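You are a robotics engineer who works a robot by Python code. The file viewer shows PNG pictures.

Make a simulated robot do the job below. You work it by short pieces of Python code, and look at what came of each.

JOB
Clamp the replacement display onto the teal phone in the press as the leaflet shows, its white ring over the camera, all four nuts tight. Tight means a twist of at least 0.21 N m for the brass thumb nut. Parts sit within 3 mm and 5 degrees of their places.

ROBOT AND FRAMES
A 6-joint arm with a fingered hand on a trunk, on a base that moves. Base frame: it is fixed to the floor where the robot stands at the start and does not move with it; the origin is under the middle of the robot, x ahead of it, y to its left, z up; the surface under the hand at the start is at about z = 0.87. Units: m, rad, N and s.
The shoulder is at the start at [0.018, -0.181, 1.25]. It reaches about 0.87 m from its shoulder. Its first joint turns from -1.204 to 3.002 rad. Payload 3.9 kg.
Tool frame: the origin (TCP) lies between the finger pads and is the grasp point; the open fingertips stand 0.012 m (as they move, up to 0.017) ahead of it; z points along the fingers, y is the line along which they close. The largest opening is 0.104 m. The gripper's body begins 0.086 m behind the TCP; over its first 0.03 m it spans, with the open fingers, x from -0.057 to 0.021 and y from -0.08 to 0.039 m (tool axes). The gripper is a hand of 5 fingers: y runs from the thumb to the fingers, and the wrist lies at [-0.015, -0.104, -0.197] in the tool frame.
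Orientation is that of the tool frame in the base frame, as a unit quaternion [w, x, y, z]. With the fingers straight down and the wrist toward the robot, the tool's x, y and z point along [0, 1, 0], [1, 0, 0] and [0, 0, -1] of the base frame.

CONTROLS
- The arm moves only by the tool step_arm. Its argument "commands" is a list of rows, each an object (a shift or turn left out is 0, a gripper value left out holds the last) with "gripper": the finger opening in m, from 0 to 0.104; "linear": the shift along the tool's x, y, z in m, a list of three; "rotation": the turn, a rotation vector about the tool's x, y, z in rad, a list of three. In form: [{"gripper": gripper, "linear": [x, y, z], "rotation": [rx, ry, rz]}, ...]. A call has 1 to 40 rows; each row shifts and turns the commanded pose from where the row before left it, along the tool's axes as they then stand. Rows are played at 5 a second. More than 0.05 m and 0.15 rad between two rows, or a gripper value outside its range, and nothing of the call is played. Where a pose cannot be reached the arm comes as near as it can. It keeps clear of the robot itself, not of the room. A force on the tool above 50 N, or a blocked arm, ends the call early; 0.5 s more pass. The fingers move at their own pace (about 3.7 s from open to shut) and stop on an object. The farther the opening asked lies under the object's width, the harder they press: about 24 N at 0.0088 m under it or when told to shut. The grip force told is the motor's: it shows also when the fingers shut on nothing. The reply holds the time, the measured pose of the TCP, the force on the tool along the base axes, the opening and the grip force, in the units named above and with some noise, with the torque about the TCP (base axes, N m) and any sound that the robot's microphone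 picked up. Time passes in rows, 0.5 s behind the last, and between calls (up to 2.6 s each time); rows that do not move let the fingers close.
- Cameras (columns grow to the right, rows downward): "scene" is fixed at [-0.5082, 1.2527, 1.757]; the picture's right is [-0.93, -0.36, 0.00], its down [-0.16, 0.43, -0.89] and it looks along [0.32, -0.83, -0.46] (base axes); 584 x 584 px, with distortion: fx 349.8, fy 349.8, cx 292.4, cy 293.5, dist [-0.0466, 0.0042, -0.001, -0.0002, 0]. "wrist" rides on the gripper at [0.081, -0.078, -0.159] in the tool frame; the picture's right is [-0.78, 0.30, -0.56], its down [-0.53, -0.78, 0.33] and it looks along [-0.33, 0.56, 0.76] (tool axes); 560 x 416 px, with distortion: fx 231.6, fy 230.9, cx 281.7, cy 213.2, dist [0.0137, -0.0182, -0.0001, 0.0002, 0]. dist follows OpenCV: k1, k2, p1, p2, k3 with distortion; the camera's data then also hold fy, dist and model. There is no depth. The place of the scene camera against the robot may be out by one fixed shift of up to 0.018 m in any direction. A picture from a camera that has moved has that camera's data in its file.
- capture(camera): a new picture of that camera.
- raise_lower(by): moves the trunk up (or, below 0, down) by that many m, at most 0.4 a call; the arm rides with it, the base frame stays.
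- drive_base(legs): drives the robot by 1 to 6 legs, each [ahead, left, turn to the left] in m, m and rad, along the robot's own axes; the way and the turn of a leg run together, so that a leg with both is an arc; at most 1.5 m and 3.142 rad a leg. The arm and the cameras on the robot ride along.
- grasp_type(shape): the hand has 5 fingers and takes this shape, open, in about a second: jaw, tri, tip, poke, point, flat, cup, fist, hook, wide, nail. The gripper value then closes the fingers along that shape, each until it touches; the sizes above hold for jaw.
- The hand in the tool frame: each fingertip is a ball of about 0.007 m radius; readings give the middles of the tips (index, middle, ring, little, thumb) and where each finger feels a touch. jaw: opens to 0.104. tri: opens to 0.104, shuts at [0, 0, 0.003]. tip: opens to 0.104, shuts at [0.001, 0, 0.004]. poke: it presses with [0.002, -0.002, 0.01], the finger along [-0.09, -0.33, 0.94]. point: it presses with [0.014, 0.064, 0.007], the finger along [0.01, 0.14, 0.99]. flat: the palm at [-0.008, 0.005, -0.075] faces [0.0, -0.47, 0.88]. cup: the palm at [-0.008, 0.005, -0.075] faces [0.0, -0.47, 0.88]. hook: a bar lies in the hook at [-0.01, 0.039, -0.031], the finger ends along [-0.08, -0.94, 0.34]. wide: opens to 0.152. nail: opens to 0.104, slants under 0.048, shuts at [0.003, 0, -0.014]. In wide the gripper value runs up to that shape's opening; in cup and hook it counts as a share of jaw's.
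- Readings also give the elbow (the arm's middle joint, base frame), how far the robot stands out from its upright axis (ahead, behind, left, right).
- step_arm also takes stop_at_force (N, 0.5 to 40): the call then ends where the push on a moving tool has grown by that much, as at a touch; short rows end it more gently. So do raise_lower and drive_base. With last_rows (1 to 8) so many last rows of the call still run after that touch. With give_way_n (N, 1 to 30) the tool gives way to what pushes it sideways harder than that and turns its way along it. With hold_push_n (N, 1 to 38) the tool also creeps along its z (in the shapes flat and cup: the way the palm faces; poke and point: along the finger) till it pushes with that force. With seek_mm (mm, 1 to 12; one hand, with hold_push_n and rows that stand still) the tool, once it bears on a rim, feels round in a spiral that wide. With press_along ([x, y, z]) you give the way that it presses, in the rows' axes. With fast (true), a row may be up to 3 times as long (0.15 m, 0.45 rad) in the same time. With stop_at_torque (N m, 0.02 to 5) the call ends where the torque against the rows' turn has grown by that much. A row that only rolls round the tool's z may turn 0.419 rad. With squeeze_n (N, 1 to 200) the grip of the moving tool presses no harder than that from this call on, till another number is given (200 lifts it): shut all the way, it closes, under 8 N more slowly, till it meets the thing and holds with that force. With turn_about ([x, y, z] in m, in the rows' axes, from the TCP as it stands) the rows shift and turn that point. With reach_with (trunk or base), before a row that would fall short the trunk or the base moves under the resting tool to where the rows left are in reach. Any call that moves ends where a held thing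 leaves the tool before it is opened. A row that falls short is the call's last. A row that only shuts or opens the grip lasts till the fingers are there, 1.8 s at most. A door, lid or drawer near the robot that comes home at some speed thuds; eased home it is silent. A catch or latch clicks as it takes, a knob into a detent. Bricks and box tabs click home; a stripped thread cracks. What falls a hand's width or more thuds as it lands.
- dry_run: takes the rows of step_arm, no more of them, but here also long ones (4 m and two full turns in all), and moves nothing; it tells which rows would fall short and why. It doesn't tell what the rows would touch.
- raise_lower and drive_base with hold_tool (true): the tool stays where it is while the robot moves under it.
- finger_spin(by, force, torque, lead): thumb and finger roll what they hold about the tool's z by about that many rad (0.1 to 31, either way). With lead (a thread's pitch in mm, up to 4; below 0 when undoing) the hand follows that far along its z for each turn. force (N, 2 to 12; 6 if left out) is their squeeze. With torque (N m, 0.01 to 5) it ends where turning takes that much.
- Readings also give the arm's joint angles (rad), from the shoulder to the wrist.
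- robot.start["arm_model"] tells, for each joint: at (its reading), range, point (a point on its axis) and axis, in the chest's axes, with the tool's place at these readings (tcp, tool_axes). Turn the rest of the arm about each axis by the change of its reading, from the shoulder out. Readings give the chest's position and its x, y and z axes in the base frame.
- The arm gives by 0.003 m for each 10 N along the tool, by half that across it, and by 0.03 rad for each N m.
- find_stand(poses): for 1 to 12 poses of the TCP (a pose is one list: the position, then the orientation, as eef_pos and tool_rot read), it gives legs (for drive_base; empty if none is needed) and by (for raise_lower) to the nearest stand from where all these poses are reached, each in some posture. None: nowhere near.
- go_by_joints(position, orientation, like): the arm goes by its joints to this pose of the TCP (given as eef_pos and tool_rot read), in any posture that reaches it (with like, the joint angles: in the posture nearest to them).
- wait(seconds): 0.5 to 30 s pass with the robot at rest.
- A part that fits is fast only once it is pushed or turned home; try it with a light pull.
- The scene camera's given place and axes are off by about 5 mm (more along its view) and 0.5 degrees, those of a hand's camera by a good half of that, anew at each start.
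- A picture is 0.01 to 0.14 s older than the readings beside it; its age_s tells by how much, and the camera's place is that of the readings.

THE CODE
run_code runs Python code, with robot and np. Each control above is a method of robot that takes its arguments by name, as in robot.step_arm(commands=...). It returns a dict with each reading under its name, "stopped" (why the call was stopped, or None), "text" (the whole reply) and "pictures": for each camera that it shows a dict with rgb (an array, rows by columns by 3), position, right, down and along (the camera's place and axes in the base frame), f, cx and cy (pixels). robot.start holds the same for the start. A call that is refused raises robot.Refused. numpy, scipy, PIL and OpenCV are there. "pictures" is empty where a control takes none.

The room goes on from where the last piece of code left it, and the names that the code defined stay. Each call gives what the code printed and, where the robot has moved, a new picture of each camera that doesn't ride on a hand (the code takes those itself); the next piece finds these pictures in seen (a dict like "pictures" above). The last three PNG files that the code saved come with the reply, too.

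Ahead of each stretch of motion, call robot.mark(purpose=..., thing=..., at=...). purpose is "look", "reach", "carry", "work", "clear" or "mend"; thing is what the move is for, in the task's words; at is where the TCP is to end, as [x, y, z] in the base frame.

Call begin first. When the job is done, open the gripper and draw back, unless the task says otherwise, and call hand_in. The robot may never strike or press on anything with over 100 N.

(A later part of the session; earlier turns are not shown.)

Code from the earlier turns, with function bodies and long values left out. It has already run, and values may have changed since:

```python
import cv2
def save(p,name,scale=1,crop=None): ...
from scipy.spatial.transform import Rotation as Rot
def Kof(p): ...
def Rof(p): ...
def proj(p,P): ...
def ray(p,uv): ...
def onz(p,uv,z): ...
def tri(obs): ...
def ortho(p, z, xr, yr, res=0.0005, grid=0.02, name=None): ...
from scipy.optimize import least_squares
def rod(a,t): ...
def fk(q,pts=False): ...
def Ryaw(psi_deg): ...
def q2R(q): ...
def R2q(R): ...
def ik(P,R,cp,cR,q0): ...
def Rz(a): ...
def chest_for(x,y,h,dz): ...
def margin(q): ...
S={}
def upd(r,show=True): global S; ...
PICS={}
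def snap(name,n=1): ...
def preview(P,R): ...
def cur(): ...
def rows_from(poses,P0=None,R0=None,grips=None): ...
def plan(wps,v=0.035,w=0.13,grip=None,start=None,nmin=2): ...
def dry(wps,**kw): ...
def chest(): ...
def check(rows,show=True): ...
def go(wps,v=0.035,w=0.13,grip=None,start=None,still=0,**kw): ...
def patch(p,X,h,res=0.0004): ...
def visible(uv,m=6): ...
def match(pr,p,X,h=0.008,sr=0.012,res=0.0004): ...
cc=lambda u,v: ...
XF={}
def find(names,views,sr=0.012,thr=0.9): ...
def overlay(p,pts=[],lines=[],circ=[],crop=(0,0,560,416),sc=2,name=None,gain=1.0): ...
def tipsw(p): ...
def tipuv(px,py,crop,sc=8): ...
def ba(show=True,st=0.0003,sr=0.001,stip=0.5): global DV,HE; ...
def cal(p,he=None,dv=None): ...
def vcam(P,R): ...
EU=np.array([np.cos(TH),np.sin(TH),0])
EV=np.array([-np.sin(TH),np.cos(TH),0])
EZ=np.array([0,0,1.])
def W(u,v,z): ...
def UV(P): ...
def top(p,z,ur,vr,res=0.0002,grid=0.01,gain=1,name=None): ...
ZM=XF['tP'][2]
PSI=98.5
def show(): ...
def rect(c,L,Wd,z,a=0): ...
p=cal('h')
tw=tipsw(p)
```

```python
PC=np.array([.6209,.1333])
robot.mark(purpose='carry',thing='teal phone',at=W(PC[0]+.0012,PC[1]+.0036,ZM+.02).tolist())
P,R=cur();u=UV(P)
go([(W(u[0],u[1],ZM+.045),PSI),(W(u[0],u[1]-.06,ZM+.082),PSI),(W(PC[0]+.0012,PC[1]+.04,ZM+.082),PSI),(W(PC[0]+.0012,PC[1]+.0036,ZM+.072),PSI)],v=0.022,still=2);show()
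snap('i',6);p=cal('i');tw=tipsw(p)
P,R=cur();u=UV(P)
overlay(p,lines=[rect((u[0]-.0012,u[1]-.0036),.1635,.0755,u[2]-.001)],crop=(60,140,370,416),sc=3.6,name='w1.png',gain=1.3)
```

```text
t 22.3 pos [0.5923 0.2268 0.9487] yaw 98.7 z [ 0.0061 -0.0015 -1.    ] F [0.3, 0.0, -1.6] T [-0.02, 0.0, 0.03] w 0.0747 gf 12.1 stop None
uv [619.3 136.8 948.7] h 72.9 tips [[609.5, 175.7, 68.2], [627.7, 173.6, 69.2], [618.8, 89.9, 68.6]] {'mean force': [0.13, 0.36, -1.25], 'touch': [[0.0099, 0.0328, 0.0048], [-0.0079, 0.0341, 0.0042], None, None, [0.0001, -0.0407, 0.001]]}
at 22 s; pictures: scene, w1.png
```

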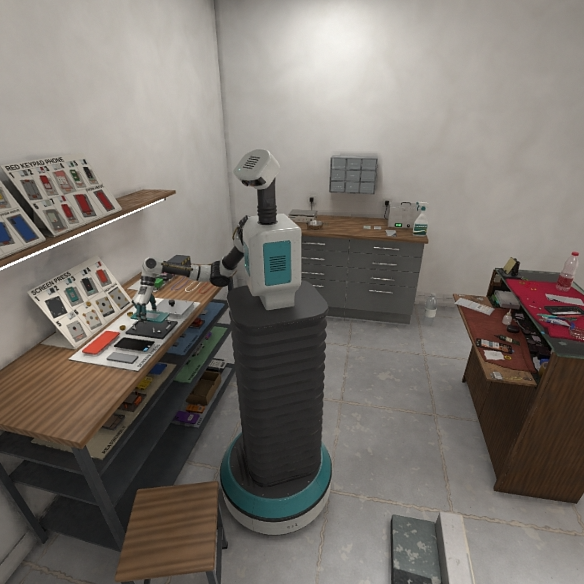

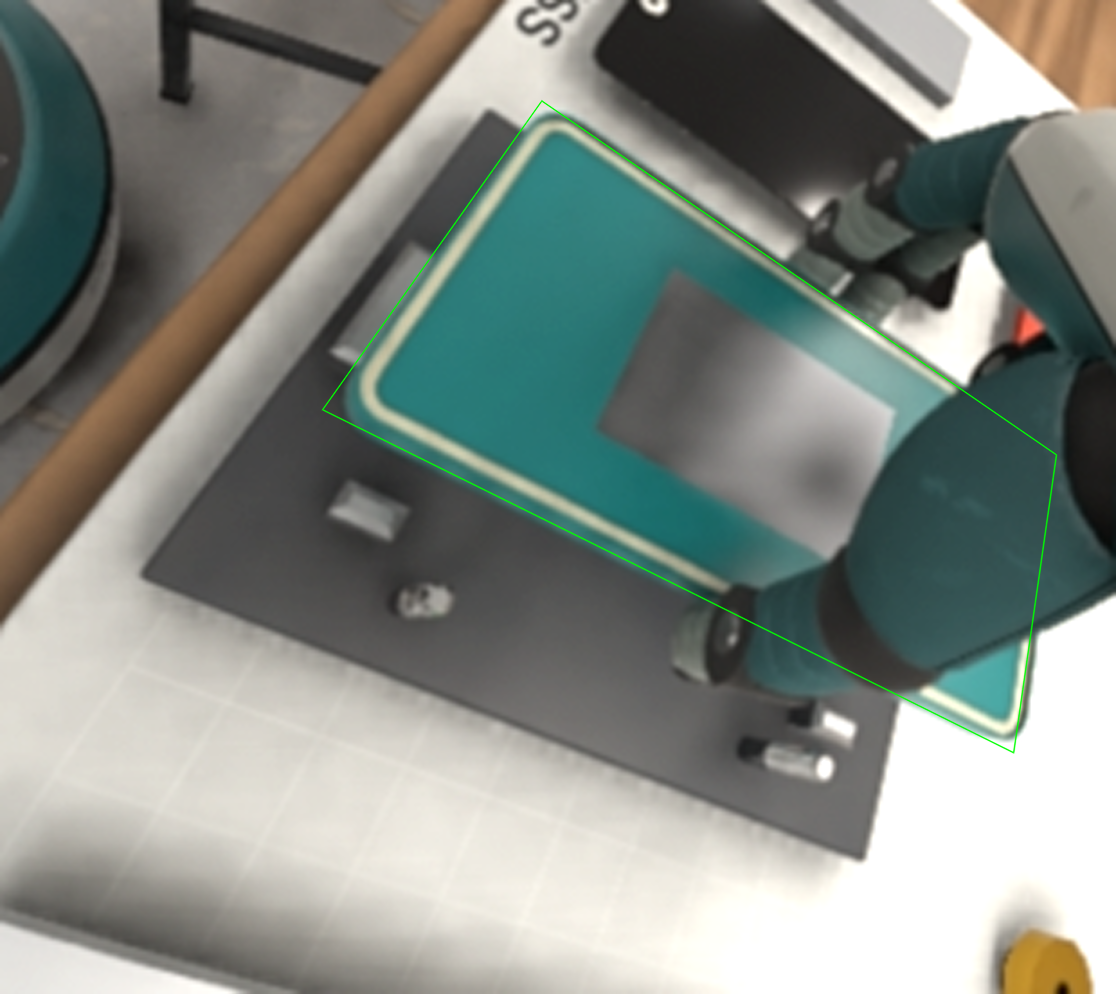

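```python
from scipy.ndimage import map_coordinates, gaussian_filter1d
def edge_obs(p,A,B,n=30,sr=3.0,mask=None,minc=8):
    # subpixel edge points near the projected segment A-B; returns t, uv, normal
    t=np.linspace(0,1,n);P=A+np.outer(t,B-A);uv=proj(p,P);d=proj(p,P+1e-4*(B-A)/np.linalg.norm(B-A))-uv
    out=[];img=p['rgb'].astype(float);ss=np.arange(-sr-1,sr+1.01,0.125)
    for i in range(n):
        if not visible(uv[i],4) or np.linalg.norm(d[i])==0:continue
        if mask is not None and any(cv2.pointPolygonTest(m.astype(np.float32),(float(uv[i,0]),float(uv[i,1])),True)>-4 for m in mask):continue
        tt=d[i]/np.linalg.norm(d[i]);nn=np.array([-tt[1],tt[0]]);pr=0
        for o in(-1,0,1):
            q=uv[i]+o*tt+np.outer(ss,nn);pr=pr+np.stack([map_coordinates(img[...,c],[q[:,1],q[:,0]],order=1) for c in range(3)],1)/3
        g=np.linalg.norm(gaussian_filter1d(pr,5,axis=0,order=1),axis=1)*8;j=8+g[8:-8].argmax()
        if g[j]>minc and 8<j<len(ss)-9:out.append((t[i],uv[i]+ss[j]*nn,nn))
    return out
def box_edges(x,campos,inset=0.008):
    u,v,a,L,Wd,zt,zb=x;ca,sa=np.cos(a),np.sin(a);e1=ca*EU+sa*EV;e2=-sa*EU+ca*EV;c=W(u,v,0.);E=[]
    for nrm,h,tg,l in((e1,L/2,e2,Wd/2),(-e1,L/2,e2,Wd/2),(e2,Wd/2,e1,L/2),(-e2,Wd/2,e1,L/2)):
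        z=zb if (campos-c)@nrm>h else zt
        E.append((c+nrm*h-tg*(l-inset)+z*EZ,c+nrm*h+tg*(l-inset)+z*EZ))
    return E
def fit_box(x0,views,free,masks={},sr=3,inset=0.008,n=30,verbose=True):
    x=np.array(x0,float)
    for it in range(3):
        D=[]
        for v in views:
            p=cal(v)
            for k,(A,B) in enumerate(box_edges(x,p['position'],inset)):
                o=edge_obs(p,A,B,n,sr if it==0 else 2,masks.get(v))
                if len(o)>2:D.append((v,p,k,np.array([q[0] for q in o]),np.array([q[1] for q in o]),np.array([q[2] for q in o])))
        def f(y,split=False):
            xx=x.copy();xx[free]=y;r=[]
            for v,p,k,t,uv,nn in D:
                A,B=box_edges(xx,p['position'],inset)[k];r.append(((proj(p,A+np.outer(t,B-A))-uv)*nn).sum(1))
            return r if split else np.concatenate(r)
        o=least_squares(f,x[free],loss='cauchy',f_scale=0.4,x_scale=1e-3);x[free]=o.x
    if verbose:print('u %.1f v %.1f a %.2f L %.1f W %.1f ht %.1f hb %.1f'%(x[0]*1e3,x[1]*1e3,np.degrees(x[2]),x[3]*1e3,x[4]*1e3,(x[5]-ZM)*1e3,(x[6]-ZM)*1e3),[(d[0],d[2],len(r_),round(float(np.median(r_)),2)) for d,r_ in zip(D,f(o.x,True))])
    return x
def heldmask(v,L=.17,Wd=.085):
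    p=cal(v);u=UV(p['tcp']);return [proj(p,rect((u[0],u[1]-.0036),L,Wd,u[2]-.003))]
BASE=fit_box([PC[0],PC[1],0,.195,.14,ZM+.008,ZM],['b','c','d'],[0,1,2,3,4,5],sr=5)
BASE=fit_box(BASE,['0','a','b','c','d','i'],[0,1,2,3,4,5],{'i':heldmask('i')})
bi=fit_box(BASE,['i'],[0,1,2],{'i':heldmask('i')})
# phone pose from its printed features
PH0=W(.6217,.3648,ZM+.0163)
PHF=[XF['g1'],XF['g2'],XF['g4'],W(.5445,.3975,ZM+.0165),W(.5445,.332,ZM+.0165),W(.699,.332,ZM+.0165)]
def moved_view(p,X0,t,rv):
    # the camera as seen from the part's first place, if the part is now at t with turn rv
    D=Rot.from_rotvec(rv).as_matrix();c=dict(p);c['position']=X0+D.T@(p['position']-t);c['right'],c['down'],c['along']=Rof(p)@D;return c
def part_pose(v,X0,feats,refs,t,rv,h=0.005):
    p=cal(v);x=np.r_[t,rv];x0=x.copy()
    for it in range(3):
        mv=moved_view(p,X0,x[:3],x[3:]);ob=[]
        for X,rf in zip(feats,refs):
            m,sc=match(cal(rf),mv,X,h,0.005,0.0003 if 0 else 0.0004)
            if m is not None and sc>0.8:ob.append((X,m))
        Xs=np.array([o[0] for o in ob]);ms=np.array([o[1] for o in ob])
        o=least_squares(lambda y:np.r_[(proj(moved_view(p,X0,y[:3],y[3:]),Xs)-ms).ravel()/0.2,(y[2]-x0[2])/0.001,(y[3:5]-x0[3:5])/0.05],x,loss='soft_l1',x_scale=1e-3);x=o.x
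    print('part uv',np.round(UV(x[:3])*1e3-[0,0,ZM*1e3],1),'rot deg about u,v,z',np.round(np.degrees(UV(x[3:])),2),'n',len(ob),'res',np.round(o.fun[:-3]*.2,1),'rel tcp',np.round(UV(x[:3]-p['tcp'])*1e3,1))
    return x
for v in 'hi':xp=part_pose(v,PH0,PHF,'eeeeed',PICS[v]['tcp']+W(-.001,-.0036,-.001),np.zeros(3))
save(np.hstack([top(cal(k),ZM+0.024,(.51,.73),(.05,.21),0.00025,gain=1.3) for k in 'ci']),'o3.png')
```

```text
u 620.5 v 133.7 a 0.22 L 189.0 W 135.3 ht 12.5 hb 0.0 [('b', 0, 11, 0.0), ('b', 1, 5, 0.25), ('b', 2, 30, -0.06), ('b', 3, 7, 0.37), ('c', 0, 13, -0.12), ('c', 1, 24, -0.01), ('c', 2, 30, 0.24), ('c', 3, 21, -0.01), ('d', 0, 11, 0.25), ('d', 1, 7, 0.0), ('d', 2, 30, -0.19)]
u 620.7 v 133.6 a 0.11 L 189.9 W 135.4 ht 11.5 hb 0.0 [('0', 0, 30, -0.12), ('0', 1, 4, 0.06), ('0', 3, 30, 0.5), ('a', 0, 14, 0.0), ('a', 1, 7, 0.0), ('a', 2, 24, -0.12), ('a', 3, 16, 0.25), ('b', 0, 12, -0.0), ('b', 1, 5, 0.13), ('b', 2, 30, 0.0), ('b', 3, 8, 0.12), ('c', 0, 13, -0.12), ('c', 1, 24, -0.31), ('c', 2, 30, 0.38), ('c', 3, 21, -0.26), ('d', 0, 11, 0.12), ('d', 1, 7, -0.12), ('d', 2, 30, -0.12), ('i', 0, 6, 0.99), ('i', 1, 30, 0.62), ('i', 3, 30, -0.01)]
u 620.2 v 133.5 a 0.12 L 189.9 W 135.4 ht 11.5 hb 0.0 [('i', 0, 6, 0.63), ('i', 1, 30, 0.0), ('i', 3, 30, -0.0)]
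part uv [622.  365.6  17. ] rot deg about u,v,z [-1.45  0.46 -0.53] n 4 res [-0.5 -0.1  0.2  1.   0.1 -0.  -0.  -0.1] rel tcp [-1.4 -3.1 -0.3]
part uv [619.1 133.9  72.5] rot deg about u,v,z [-2.54  0.48 -0.19] n 4 res [-0.1 -0.1  0.1  0.9  0.   0.  -0.  -0.1] rel tcp [-0.2 -2.9 -0.4]
at 22 s; pictures: o3.png
```

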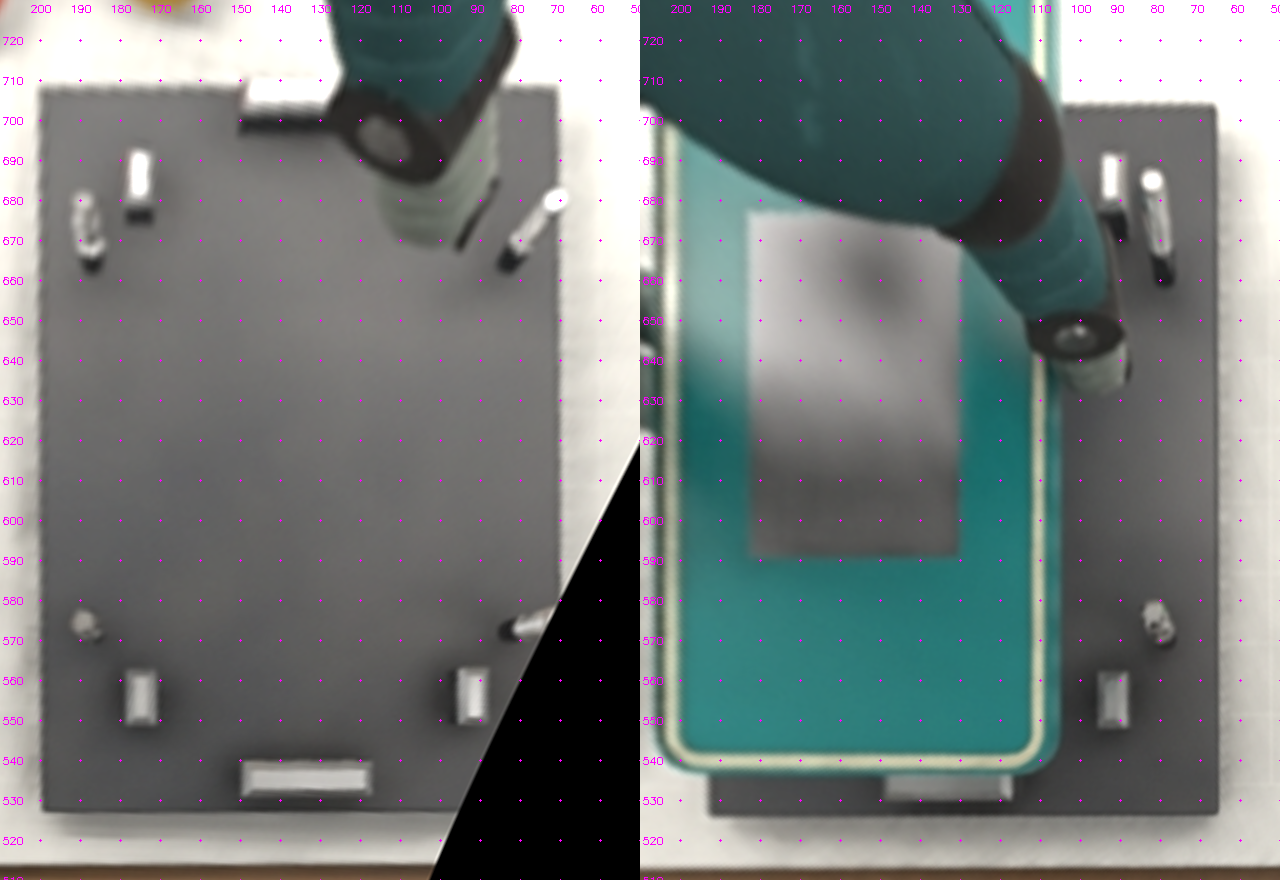

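```python
def goto(u,v,h,via=(),dyaw=0,**kw):
    P,R=cur();R2=Rz(np.radians(dyaw))@R
    r=go([(W(a/1e3,b/1e3,ZM+c/1e3),R2) for a,b,c in list(via)+[(u,v,h)]],**{('v' if k=='sp' else k):x for k,x in kw.items()});show();return r
goto(621.0,136.8,38,via=[(621.0,136.8,55)],sp=0.012,still=1)
snap('j',6)
bi=fit_box(BASE,['j'],[0,1,2],{'j':heldmask('j')})
xp=part_pose('j',PH0,PHF,'eeeeed',PICS['j']['tcp']+W(-.001,-.0036,-.001),np.zeros(3))
overlay(cal('j'),crop=(60,140,370,416),sc=3.6,name='w1.png',gain=1.3)
top(cal('j'),ZM+0.024,(.51,.73),(.05,.21),0.00025,gain=1.3,name='o3.png');
```

```text
t 23.4 pos [0.5931 0.2276 0.9142] yaw 98.7 z [ 0.0043 -0.0037 -1.    ] F [-0.3, 0.0, -0.5] T [-0.04, 0.0, -0.01] w 0.0747 gf 12.2 stop None
uv [620.2 137.4 914.2] h 38.4 tips [[610.4, 176.4, 33.7], [628.6, 174.3, 34.7], [619.7, 90.6, 34.2]] {'touch': [[0.0091, 0.0335, 0.0042], [-0.0088, 0.0331, 0.0039], None, None, [0.0003, -0.0411, 0.0011]]}
u 620.0 v 134.2 a 0.12 L 189.9 W 135.4 ht 11.5 hb 0.0 [('j', 0, 5, 0.01), ('j', 1, 30, 0.01), ('j', 2, 23, 0.5), ('j', 3, 30, -0.06)]
part uv [618.6 134.6  37.5] rot deg about u,v,z [-0.71 -1.76 -0.96] n 2 res [ 0.  0. -0. -0.] rel tcp [-1.6 -2.8 -0.9]
at 23 s; pictures: scene, w1.png, o3.png
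```

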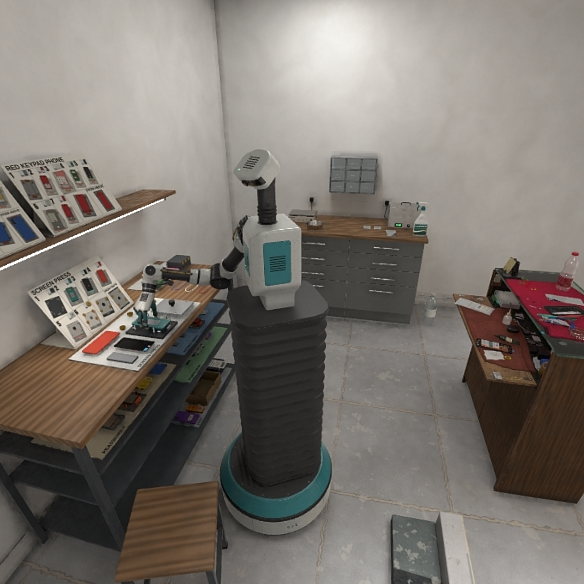

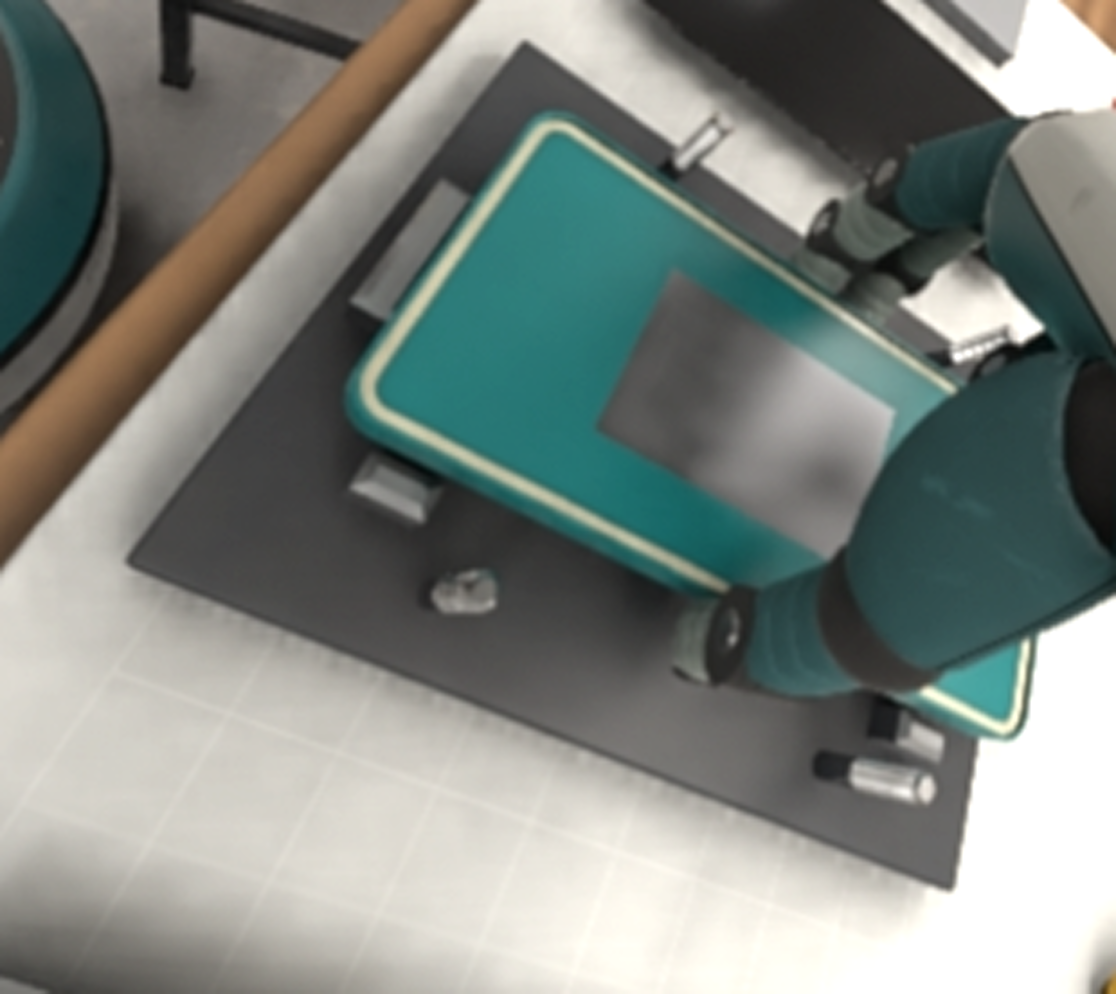

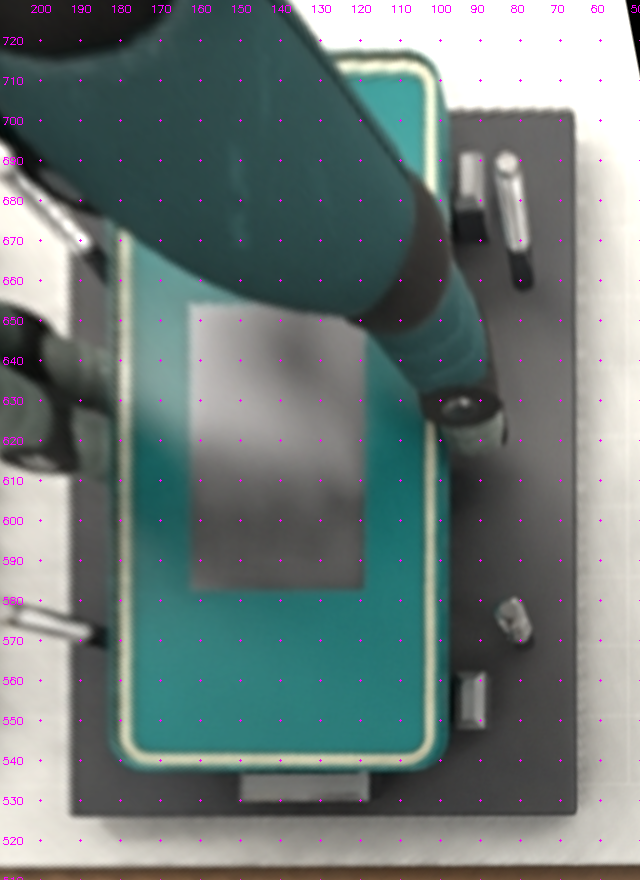

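```python
goto(620.9,137.1,21,via=[(620.9,137.1,34)],sp=0.003,stop_at_force=4);print(S['text'])
snap('k',6)
overlay(cal('k'),crop=(60,140,370,416),sc=3.6,name='w1.png',gain=1.3);
```

```text
t 25.3 pos [0.5958 0.2284 0.9019] yaw 98.7 z [ 0.0061 -0.0015 -1.    ] F [0.8, -0.2, 0.1] T [0.04, 0.0, 0.05] w 0.0742 gf 12.2 stop stopped in row 7: the force on the tool changed by as much as was asked; the commanded pose now lies on the row's line, as far along as the tool got
uv [623.  137.8 901.9] h 26.1 tips [[613.2, 176.8, 21.4], [631.4, 174.6, 22.4], [622.5, 91.0, 21.8]] {'touch': [[0.0091, 0.0345, 0.0037], [-0.0094, 0.0343, 0.0049], None, None, [0.0, -0.0417, 0.0011]]}
time_s: 25.3
eef_pos: [0.5958, 0.2284, 0.9019]
tool_rot: [0.003, -0.076, 0.997, -0.001]
wrist_force: [0.8, -0.2, 0.1]
ft_torque: [0.04, 0.0, 0.05]
gripper_width: 0.0742
gripper_force: 12.2
shape: tri
fingertips: [[0.0097, 0.039, 0.0045], [-0.0085, 0.0368, 0.0036], [-0.0254, -0.0053, -0.0648], [-0.037, -0.0062, -0.0694], [0.0007, -0.0468, 0.0044]]
touch: [[0.0091, 0.0345, 0.0037], [-0.0094, 0.0343, 0.0049], -, -, [0.0, -0.0417, 0.0011]]
joint angles: [0.375, 0.525, 0.0, 1.388, 1.073, -1.499, -1.11]
elbow: [0.3238, 0.0181, 1.0935]
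joints allow a turn about the tool's z of: [4.014, -1.047]
trunk travel left (down, up): [-0.454, 0.003]
robot x, y, heading: [0.0006, 0.2096, 0.663]
stands out: [0.549, 0.304, 0.286, 0.496]
chest position: [-0.0198, 0.1819, 1.3504]
chest axes: [[0.7873, 0.6166, -0.001], [-0.6166, 0.7873, 0.0033], [0.0028, -0.002, 1.0]]
stopped in row 7: the force on the tool changed by as much as was asked; the commanded pose now lies on the row's line, as far along as the tool got
at 25 s; pictures: scene, w1.png
```

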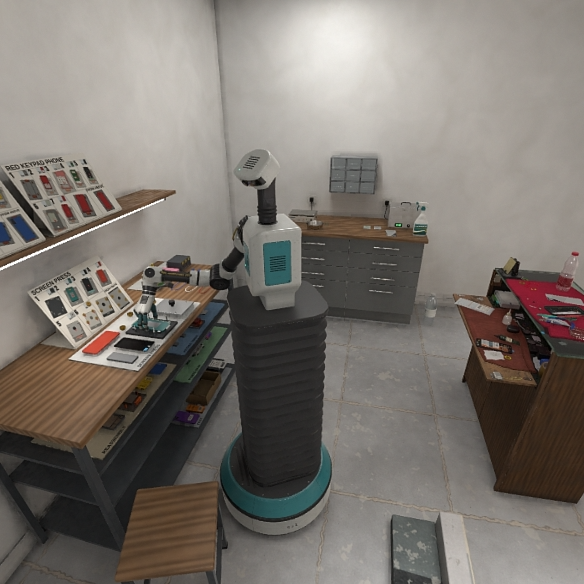

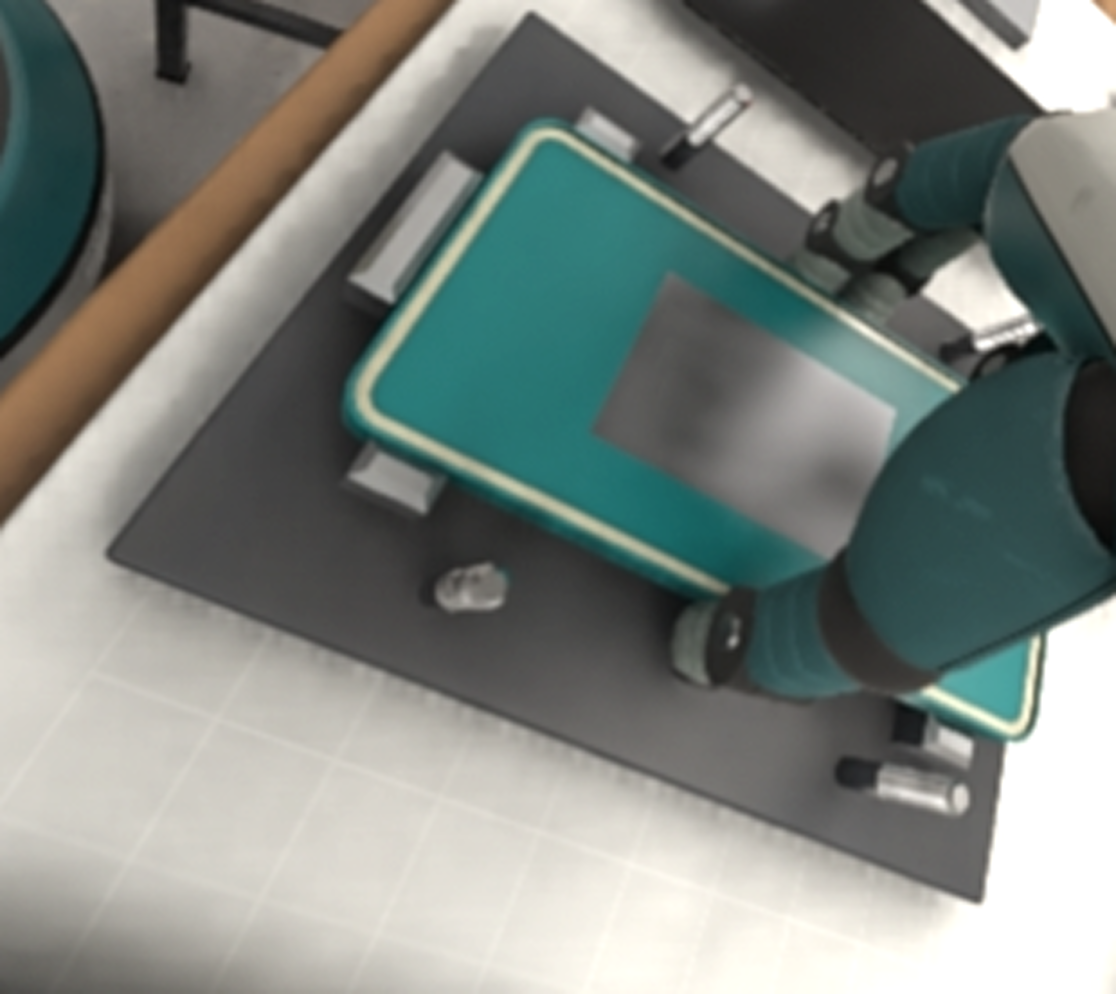

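```python
bi=fit_box(BASE,['k'],[0,1,2],{'k':heldmask('k')})
# ridge fit on the phone's light strip
def ridge_obs(p,A,B,n=30,sr=4):
    t=np.linspace(0,1,n);P=A+np.outer(t,B-A);uv=proj(p,P);d=proj(p,P+1e-4*(B-A)/np.linalg.norm(B-A))-uv
    out=[];img=p['rgb'][...,0].astype(float);ss=np.arange(-sr-2,sr+2.01,0.125)
    for i in range(n):
        if not visible(uv[i],3):continue
        tt=d[i]/np.linalg.norm(d[i]);nn=np.array([-tt[1],tt[0]]);pr=0
        for o in(-1,0,1):
            q=uv[i]+o*tt+np.outer(ss,nn);pr=pr+map_coordinates(img,[q[:,1],q[:,0]],order=1)/3
        g=-gaussian_filter1d(pr,10,order=2,mode='nearest')*64;j=16+g[16:-16].argmax()
        if g[j]>10 and 16<j<len(ss)-17:out.append((t[i],uv[i]+ss[j]*nn,nn))
    return out
def strip_edges(x):
    D=Rot.from_rotvec(W(*x[3:6])).as_matrix();c=W(*x[:3]);L,Wd=x[6]/2,x[7]/2;i=.007
    E=[((L,-Wd+i),(L,Wd-i)),((-L,-Wd+i),(-L,Wd-i)),((-L+i,Wd),(L-i,Wd)),((-L+i,-Wd),(L-i,-Wd))]
    return [(c+D@W(*a,0.),c+D@W(*b,0.)) for a,b in E]
def fit_strip(x0,views,free,obsf=ridge_obs,sr=5,**kw):
    x=np.array(x0,float)
    for it in range(3):
        D=[]
        for v in views:
            p=cal(v)
            for k,(A,B) in enumerate(strip_edges(x)):
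                o=obsf(p,A,B,40,sr if it==0 else 2,**kw)
                if len(o)>2:D.append((v,p,k,np.array([q[0] for q in o]),np.array([q[1] for q in o]),np.array([q[2] for q in o])))
        def f(y,split=False):
            xx=x.copy();xx[free]=y;E=strip_edges(xx)
            r=[((proj(p,E[k][0]+np.outer(t,E[k][1]-E[k][0]))-uv)*nn).sum(1) for v,p,k,t,uv,nn in D]
            return r if split else np.concatenate(r)
        o=least_squares(f,x[free],loss='cauchy',f_scale=0.3,x_scale=1e-3);x[free]=o.x
    print(views,'u %.1f v %.1f h %.1f'%(x[0]*1e3,x[1]*1e3,(x[2]-ZM)*1e3),'rot',np.round(np.degrees(x[3:6]),2),'L W',np.round(x[6:]*1e3,1),[(d[2],len(r_),round(float(np.median(r_)),2)) for d,r_ in zip(D,f(o.x,True))])
    return x
ST=fit_strip([.6217,.3648,ZM+.0165,0,0,0,.1575,.070],['b','c','d','e','f'],[0,1,2,5,6,7])
for v in 'hijk':
    x=ST.copy();x[:3]=UV(PICS[v]['tcp'])+[-.001,-.003,-.001];fit_strip(x,[v],[0,1,2,3,4,5]);print(UV(PICS[v]['tcp']))
top(cal('k'),ZM+0.024,(.51,.73),(.05,.21),0.00025,gain=1.3,name='o3.png');
```

```text
u 620.6 v 134.2 a 0.20 L 189.9 W 135.4 ht 11.5 hb 0.0 [('k', 0, 4, 0.0), ('k', 1, 30, 0.0), ('k', 2, 14, 0.5), ('k', 3, 30, 0.0)]
['b', 'c', 'd', 'e', 'f'] u 620.6 v 364.2 h 17.3 rot [0.   0.   0.15] L W [156.8  70.1] [(1, 40, -0.0), (2, 39, 0.12), (3, 40, 0.01), (0, 5, -0.1), (1, 40, -0.13), (2, 40, 0.12), (3, 40, 0.13), (0, 17, 0.03), (1, 40, -0.0), (2, 40, -0.0), (3, 40, 0.0), (1, 40, -0.0), (2, 37, -0.0), (3, 27, 0.01), (0, 3, 0.79), (1, 40, 1.0), (2, 32, -0.5), (3, 24, -0.62)]
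['h'] u 621.0 v 365.3 h 18.1 rot [-0.81  0.31 -0.33] L W [156.8  70.1] [(0, 10, 0.01), (1, 40, -0.0), (2, 31, 0.0), (3, 25, -0.01)]
[0.6234 0.3687 0.8931]
['i'] u 617.8 v 133.4 h 73.5 rot [-1.52 -0.09 -0.09] L W [156.8  70.1] [(0, 10, -0.0), (1, 40, -0.0), (2, 31, -0.0), (3, 25, 0.01)]
[0.6193 0.1368 0.9487]
['j'] u 618.6 v 133.8 h 39.0 rot [-1.07 -0.25 -0.13] L W [156.8  70.1] [(0, 10, -0.05), (1, 40, 0.0), (2, 31, 0.0), (3, 25, 0.01)]
[0.6202 0.1374 0.9142]
['k'] u 621.0 v 133.9 h 27.3 rot [-0.98 -2.64  0.14] L W [156.8  70.1] [(0, 11, -0.02), (1, 40, 0.01), (2, 31, -0.0), (3, 26, 0.0)]
[0.623  0.1378 0.9019]
at 25 s; pictures: o3.png
```

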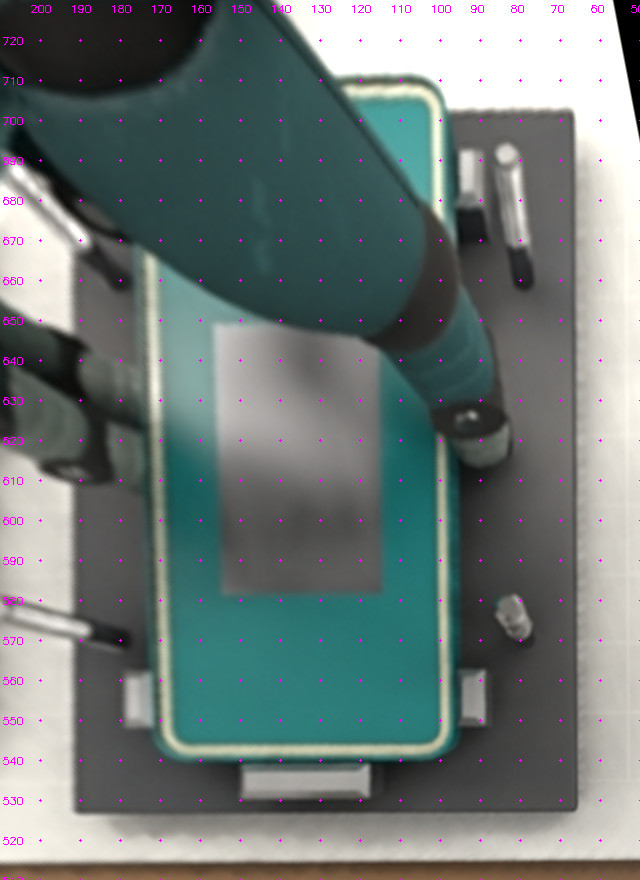

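```python
goto(621.7,137.9,22,via=[(621.7,137.9,26)],sp=0.002,stop_at_force=5)
snap('l',6)
bi=fit_box(BASE,['l'],[0,1,2],{'l':heldmask('l')})
x=ST.copy();x[:3]=UV(PICS['l']['tcp'])+[-.001,-.003,-.001];fit_strip(x,['l'],[0,1,2,3,4,5])
overlay(cal('l'),crop=(60,140,370,416),sc=3.6,name='w1.png',gain=1.3);
```

```text
t 26.8 pos [0.5948 0.2279 0.9023] yaw 98.6 z [ 0.0077  0.0046 -1.    ] F [0.7, -0.6, 0.1] T [0.05, 0.0, -0.02] w 0.0741 gf 12.2 stop stopped in row 4: the force on the tool changed by as much as was asked; the commanded pose now lies on the row's line, as far along as the tool got
uv [622.  137.5 902.3] h 26.5 tips [[613.0, 176.3, 22.5], [630.4, 174.3, 23.1], [621.4, 90.7, 21.9]] {'touch': [[0.0089, 0.035, 0.005], [-0.0091, 0.0342, 0.0046], None, None, [0.0005, -0.0422, 0.0004]]}
u 620.7 v 133.1 a 0.13 L 189.9 W 135.4 ht 11.5 hb 0.0 [('l', 0, 5, -0.37), ('l', 1, 30, 0.0), ('l', 2, 15, 0.75), ('l', 3, 30, -0.0)]
['l'] u 620.4 v 134.5 h 23.0 rot [ 3.09 -3.14  0.07] L W [156.8  70.1] [(1, 40, -0.01), (2, 31, -0.0), (3, 25, 0.0)]
at 27 s; pictures: scene, w1.png
```

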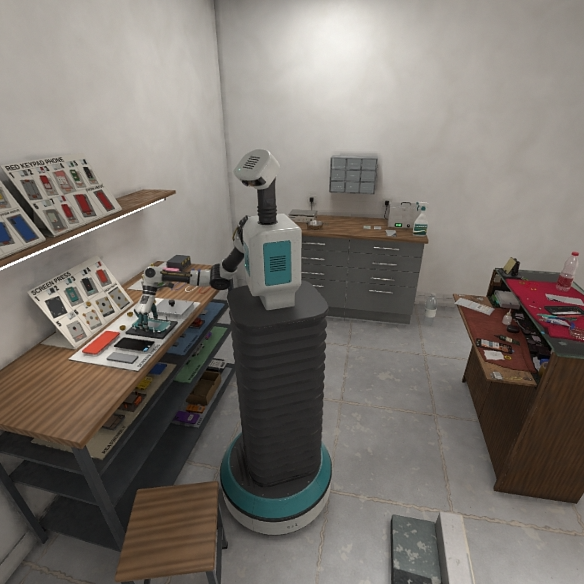

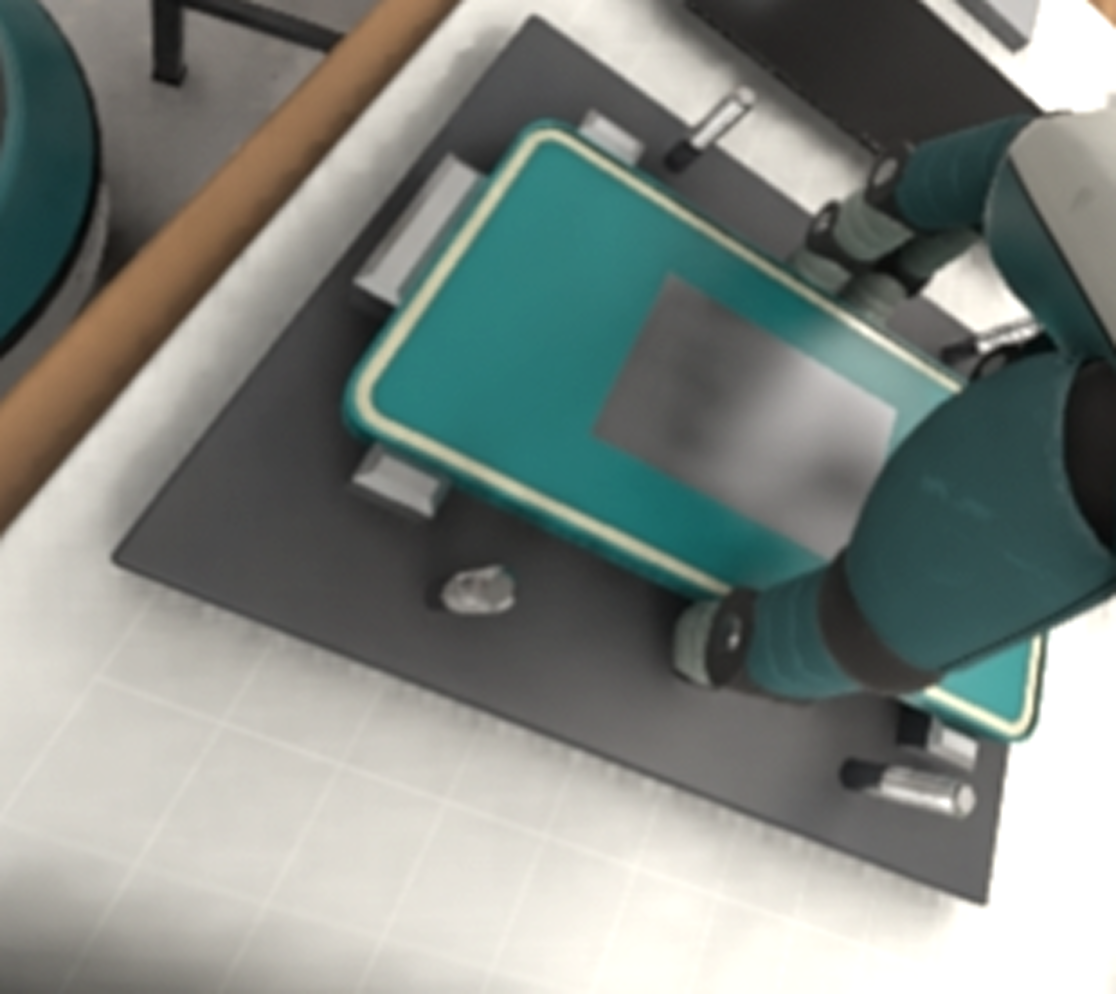

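```python
robot.mark(purpose='clear',thing='teal phone',at=W(.621,.1375,ZM+.075).tolist())
upd(robot.step_arm(commands=[{'gripper':0.086},{}]));show()
snap('m',6)
bi=fit_box(BASE,['m'],[0,1,2],{'m':heldmask('m')})
x=ST.copy();x[:3]=[.6205,.1335,ZM+.021];x=fit_strip(x,['m'],[0,1,2,5]);fit_strip(x,['m'],[0,1,2,3,4,5])
overlay(cal('m'),crop=(60,140,370,416),sc=3.6,name='w1.png',gain=1.3);
```

```text
t 28.3 pos [0.5934 0.2261 0.9025] yaw 98.6 z [ 0.0078  0.0026 -1.    ] F [-0.8, -0.1, 0.6] T [0.04, 0.02, 0.01] w 0.0889 gf 0.1 stop None
uv [620.3 135.9 902.5] h 26.7 tips [[611.7, 184.6, 22.5], [627.9, 185.6, 23.0], [620.5, 85.6, 22.1]] {'mean force': [0.08, 0.34, -0.04]}
u 620.1 v 133.7 a 0.15 L 189.9 W 135.4 ht 11.5 hb 0.0 [('m', 0, 4, 0.87), ('m', 1, 30, -0.01), ('m', 2, 16, 0.0), ('m', 3, 30, -0.0)]
['m'] u 620.1 v 133.5 h 18.9 rot [0.   0.   0.11] L W [156.8  70.1] [(0, 8, 0.01), (1, 40, 0.0), (2, 31, -0.01), (3, 25, -0.01)]
['m'] u 620.1 v 133.4 h 19.1 rot [-0.21  0.25  0.19] L W [156.8  70.1] [(0, 8, -0.03), (1, 40, -0.0), (2, 31, -0.01), (3, 25, -0.01)]
at 28 s; pictures: scene, w1.png
```

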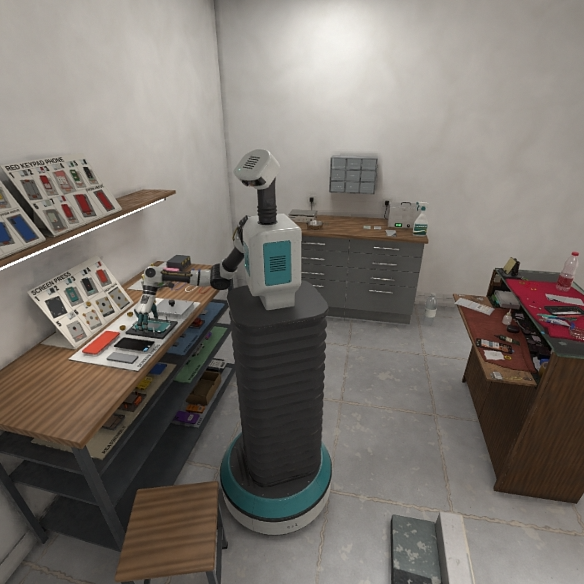

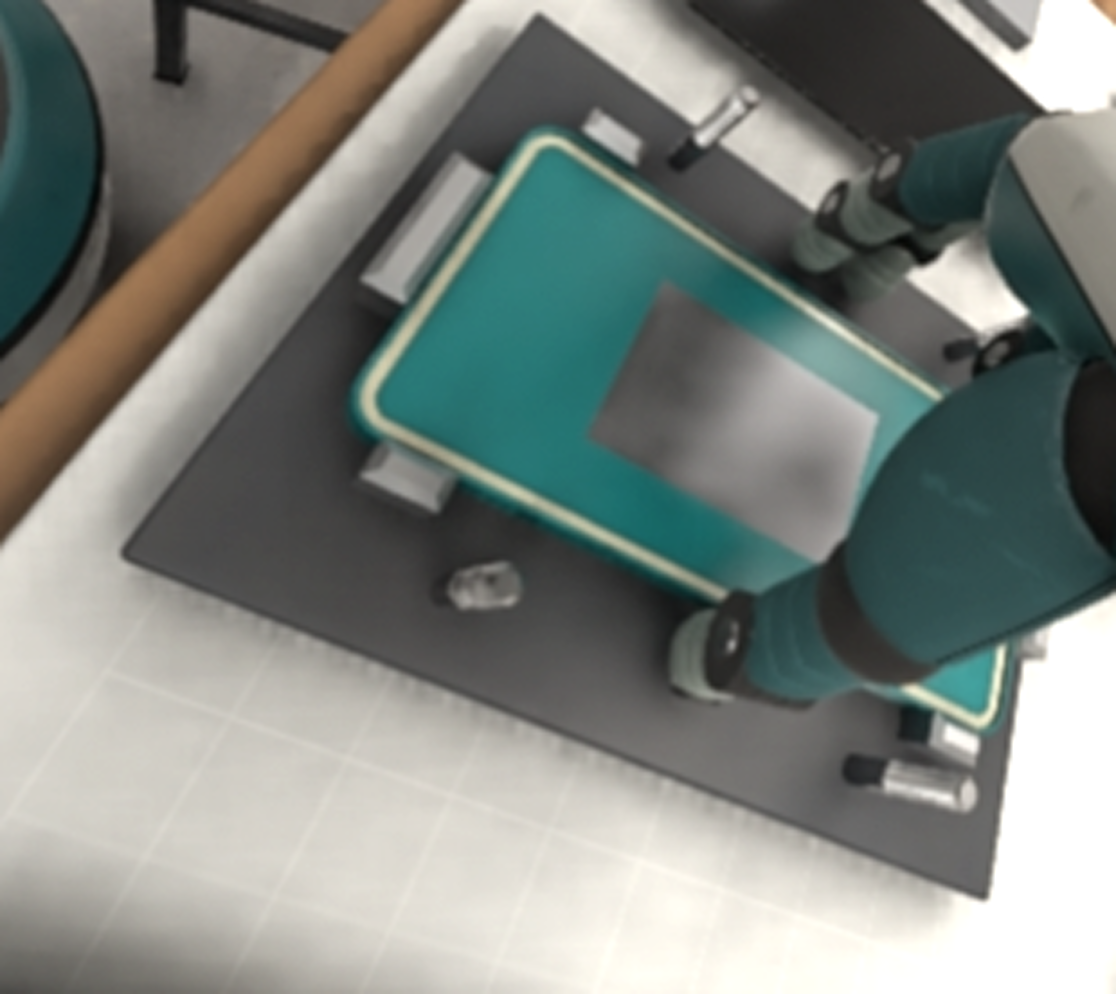

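```python
Wm=lambda u,v,h:W(u/1e3,v/1e3,ZM+h/1e3)
wp=[(Wm(620.3,136,68),PSI),(Wm(620,165,85),50),(Wm(620,215,80),-15),(Wm(620,265,55),-72),(Wm(619.5,272,38),PSI-180)]
rows=plan(wp,v=0.025);print(len(rows));check(rows);dry(wp,v=0.025)
ims=[preview(P,Ryaw(a)) for P,a in wp[1:]]
save(np.vstack([np.hstack(ims[:2]),np.hstack(ims[2:])]),'pv.png')
```

```text
27
[0.49 0.45 0.51 0.57 0.61 0.64 0.65 0.65 0.65 0.63 0.62 0.59 0.52 0.46 0.41 0.37 0.33 0.3  0.27 0.25 0.24 0.23 0.22 0.22 0.21 0.21 0.23] [ 0.92 -0.17  0.    0.42 -0.61 -1.76  2.25]
every row is in reach
fingertips at the last pose, as now bent (base frame): [[0.59, 0.314, 0.908], [0.573, 0.311, 0.909], [0.548, 0.364, 0.972], [0.537, 0.365, 0.978], [0.567, 0.411, 0.908]]
at 28 s; pictures: scene, pv.png
```

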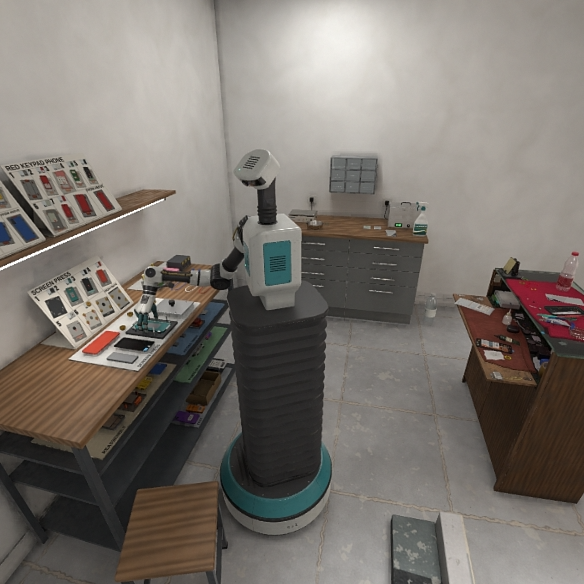

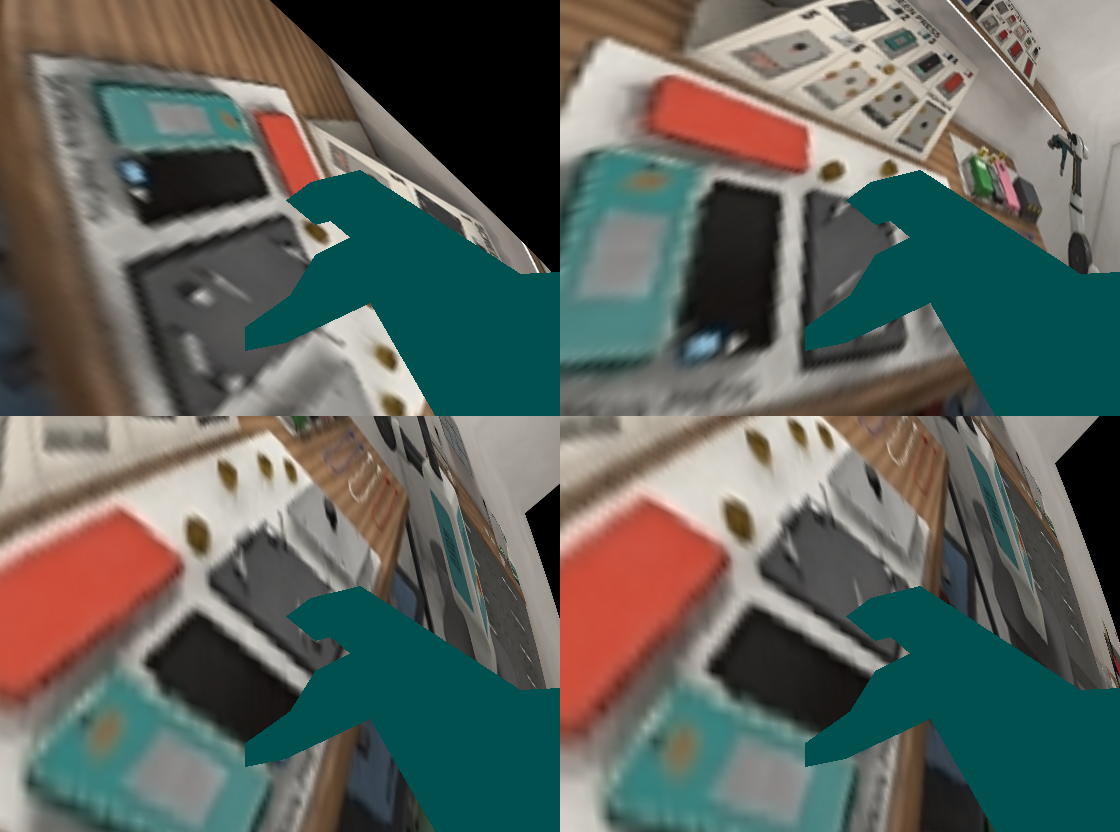

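```python
robot.mark(purpose='reach',thing='replacement display',at=Wm(619.5,272,15.5).tolist())
go([(Wm(620.3,136,68),PSI),(Wm(620,165,85),50),(Wm(620,207,82),-5)],v=0.025,still=1);show();snap('n',6)
go([(Wm(620,265,58),-70),(Wm(619.5,272,36),PSI-180)],v=0.025,grip=0.084,still=1);show();snap('o',6)
save(PICS['n'],'w1.png',2.5,(0,0,460,380));save(PICS['o'],'w2.png',2.5,(0,0,460,380))
```

```text
t 32.3 pos [0.5828 0.2988 0.9567] yaw -5.6 z [-0.0016 -0.0042 -1.    ] F [0.0, 1.0, -0.9] T [-0.01, 0.05, 0.01] w 0.0902 gf 0.0 stop None
uv [620.6 209.4 956.7] h 80.9 tips [[671.0, 206.0, 77.0], [666.9, 189.8, 77.1], [571.1, 221.7, 76.9]] {}
t 35.1 pos [0.5723 0.3604 0.9112] yaw -81.5 z [-0.0016 -0.0061 -1.    ] F [-0.6, -1.0, 0.4] T [-0.04, 0.0, -0.03] w 0.0872 gf 0.1 stop None
uv [619.3 271.8 911.2] h 35.4 tips [[628.5, 223.5, 31.2], [609.8, 222.0, 31.9], [619.7, 321.7, 32.0]] {}
at 35 s; pictures: scene, w1.png, w2.png
```

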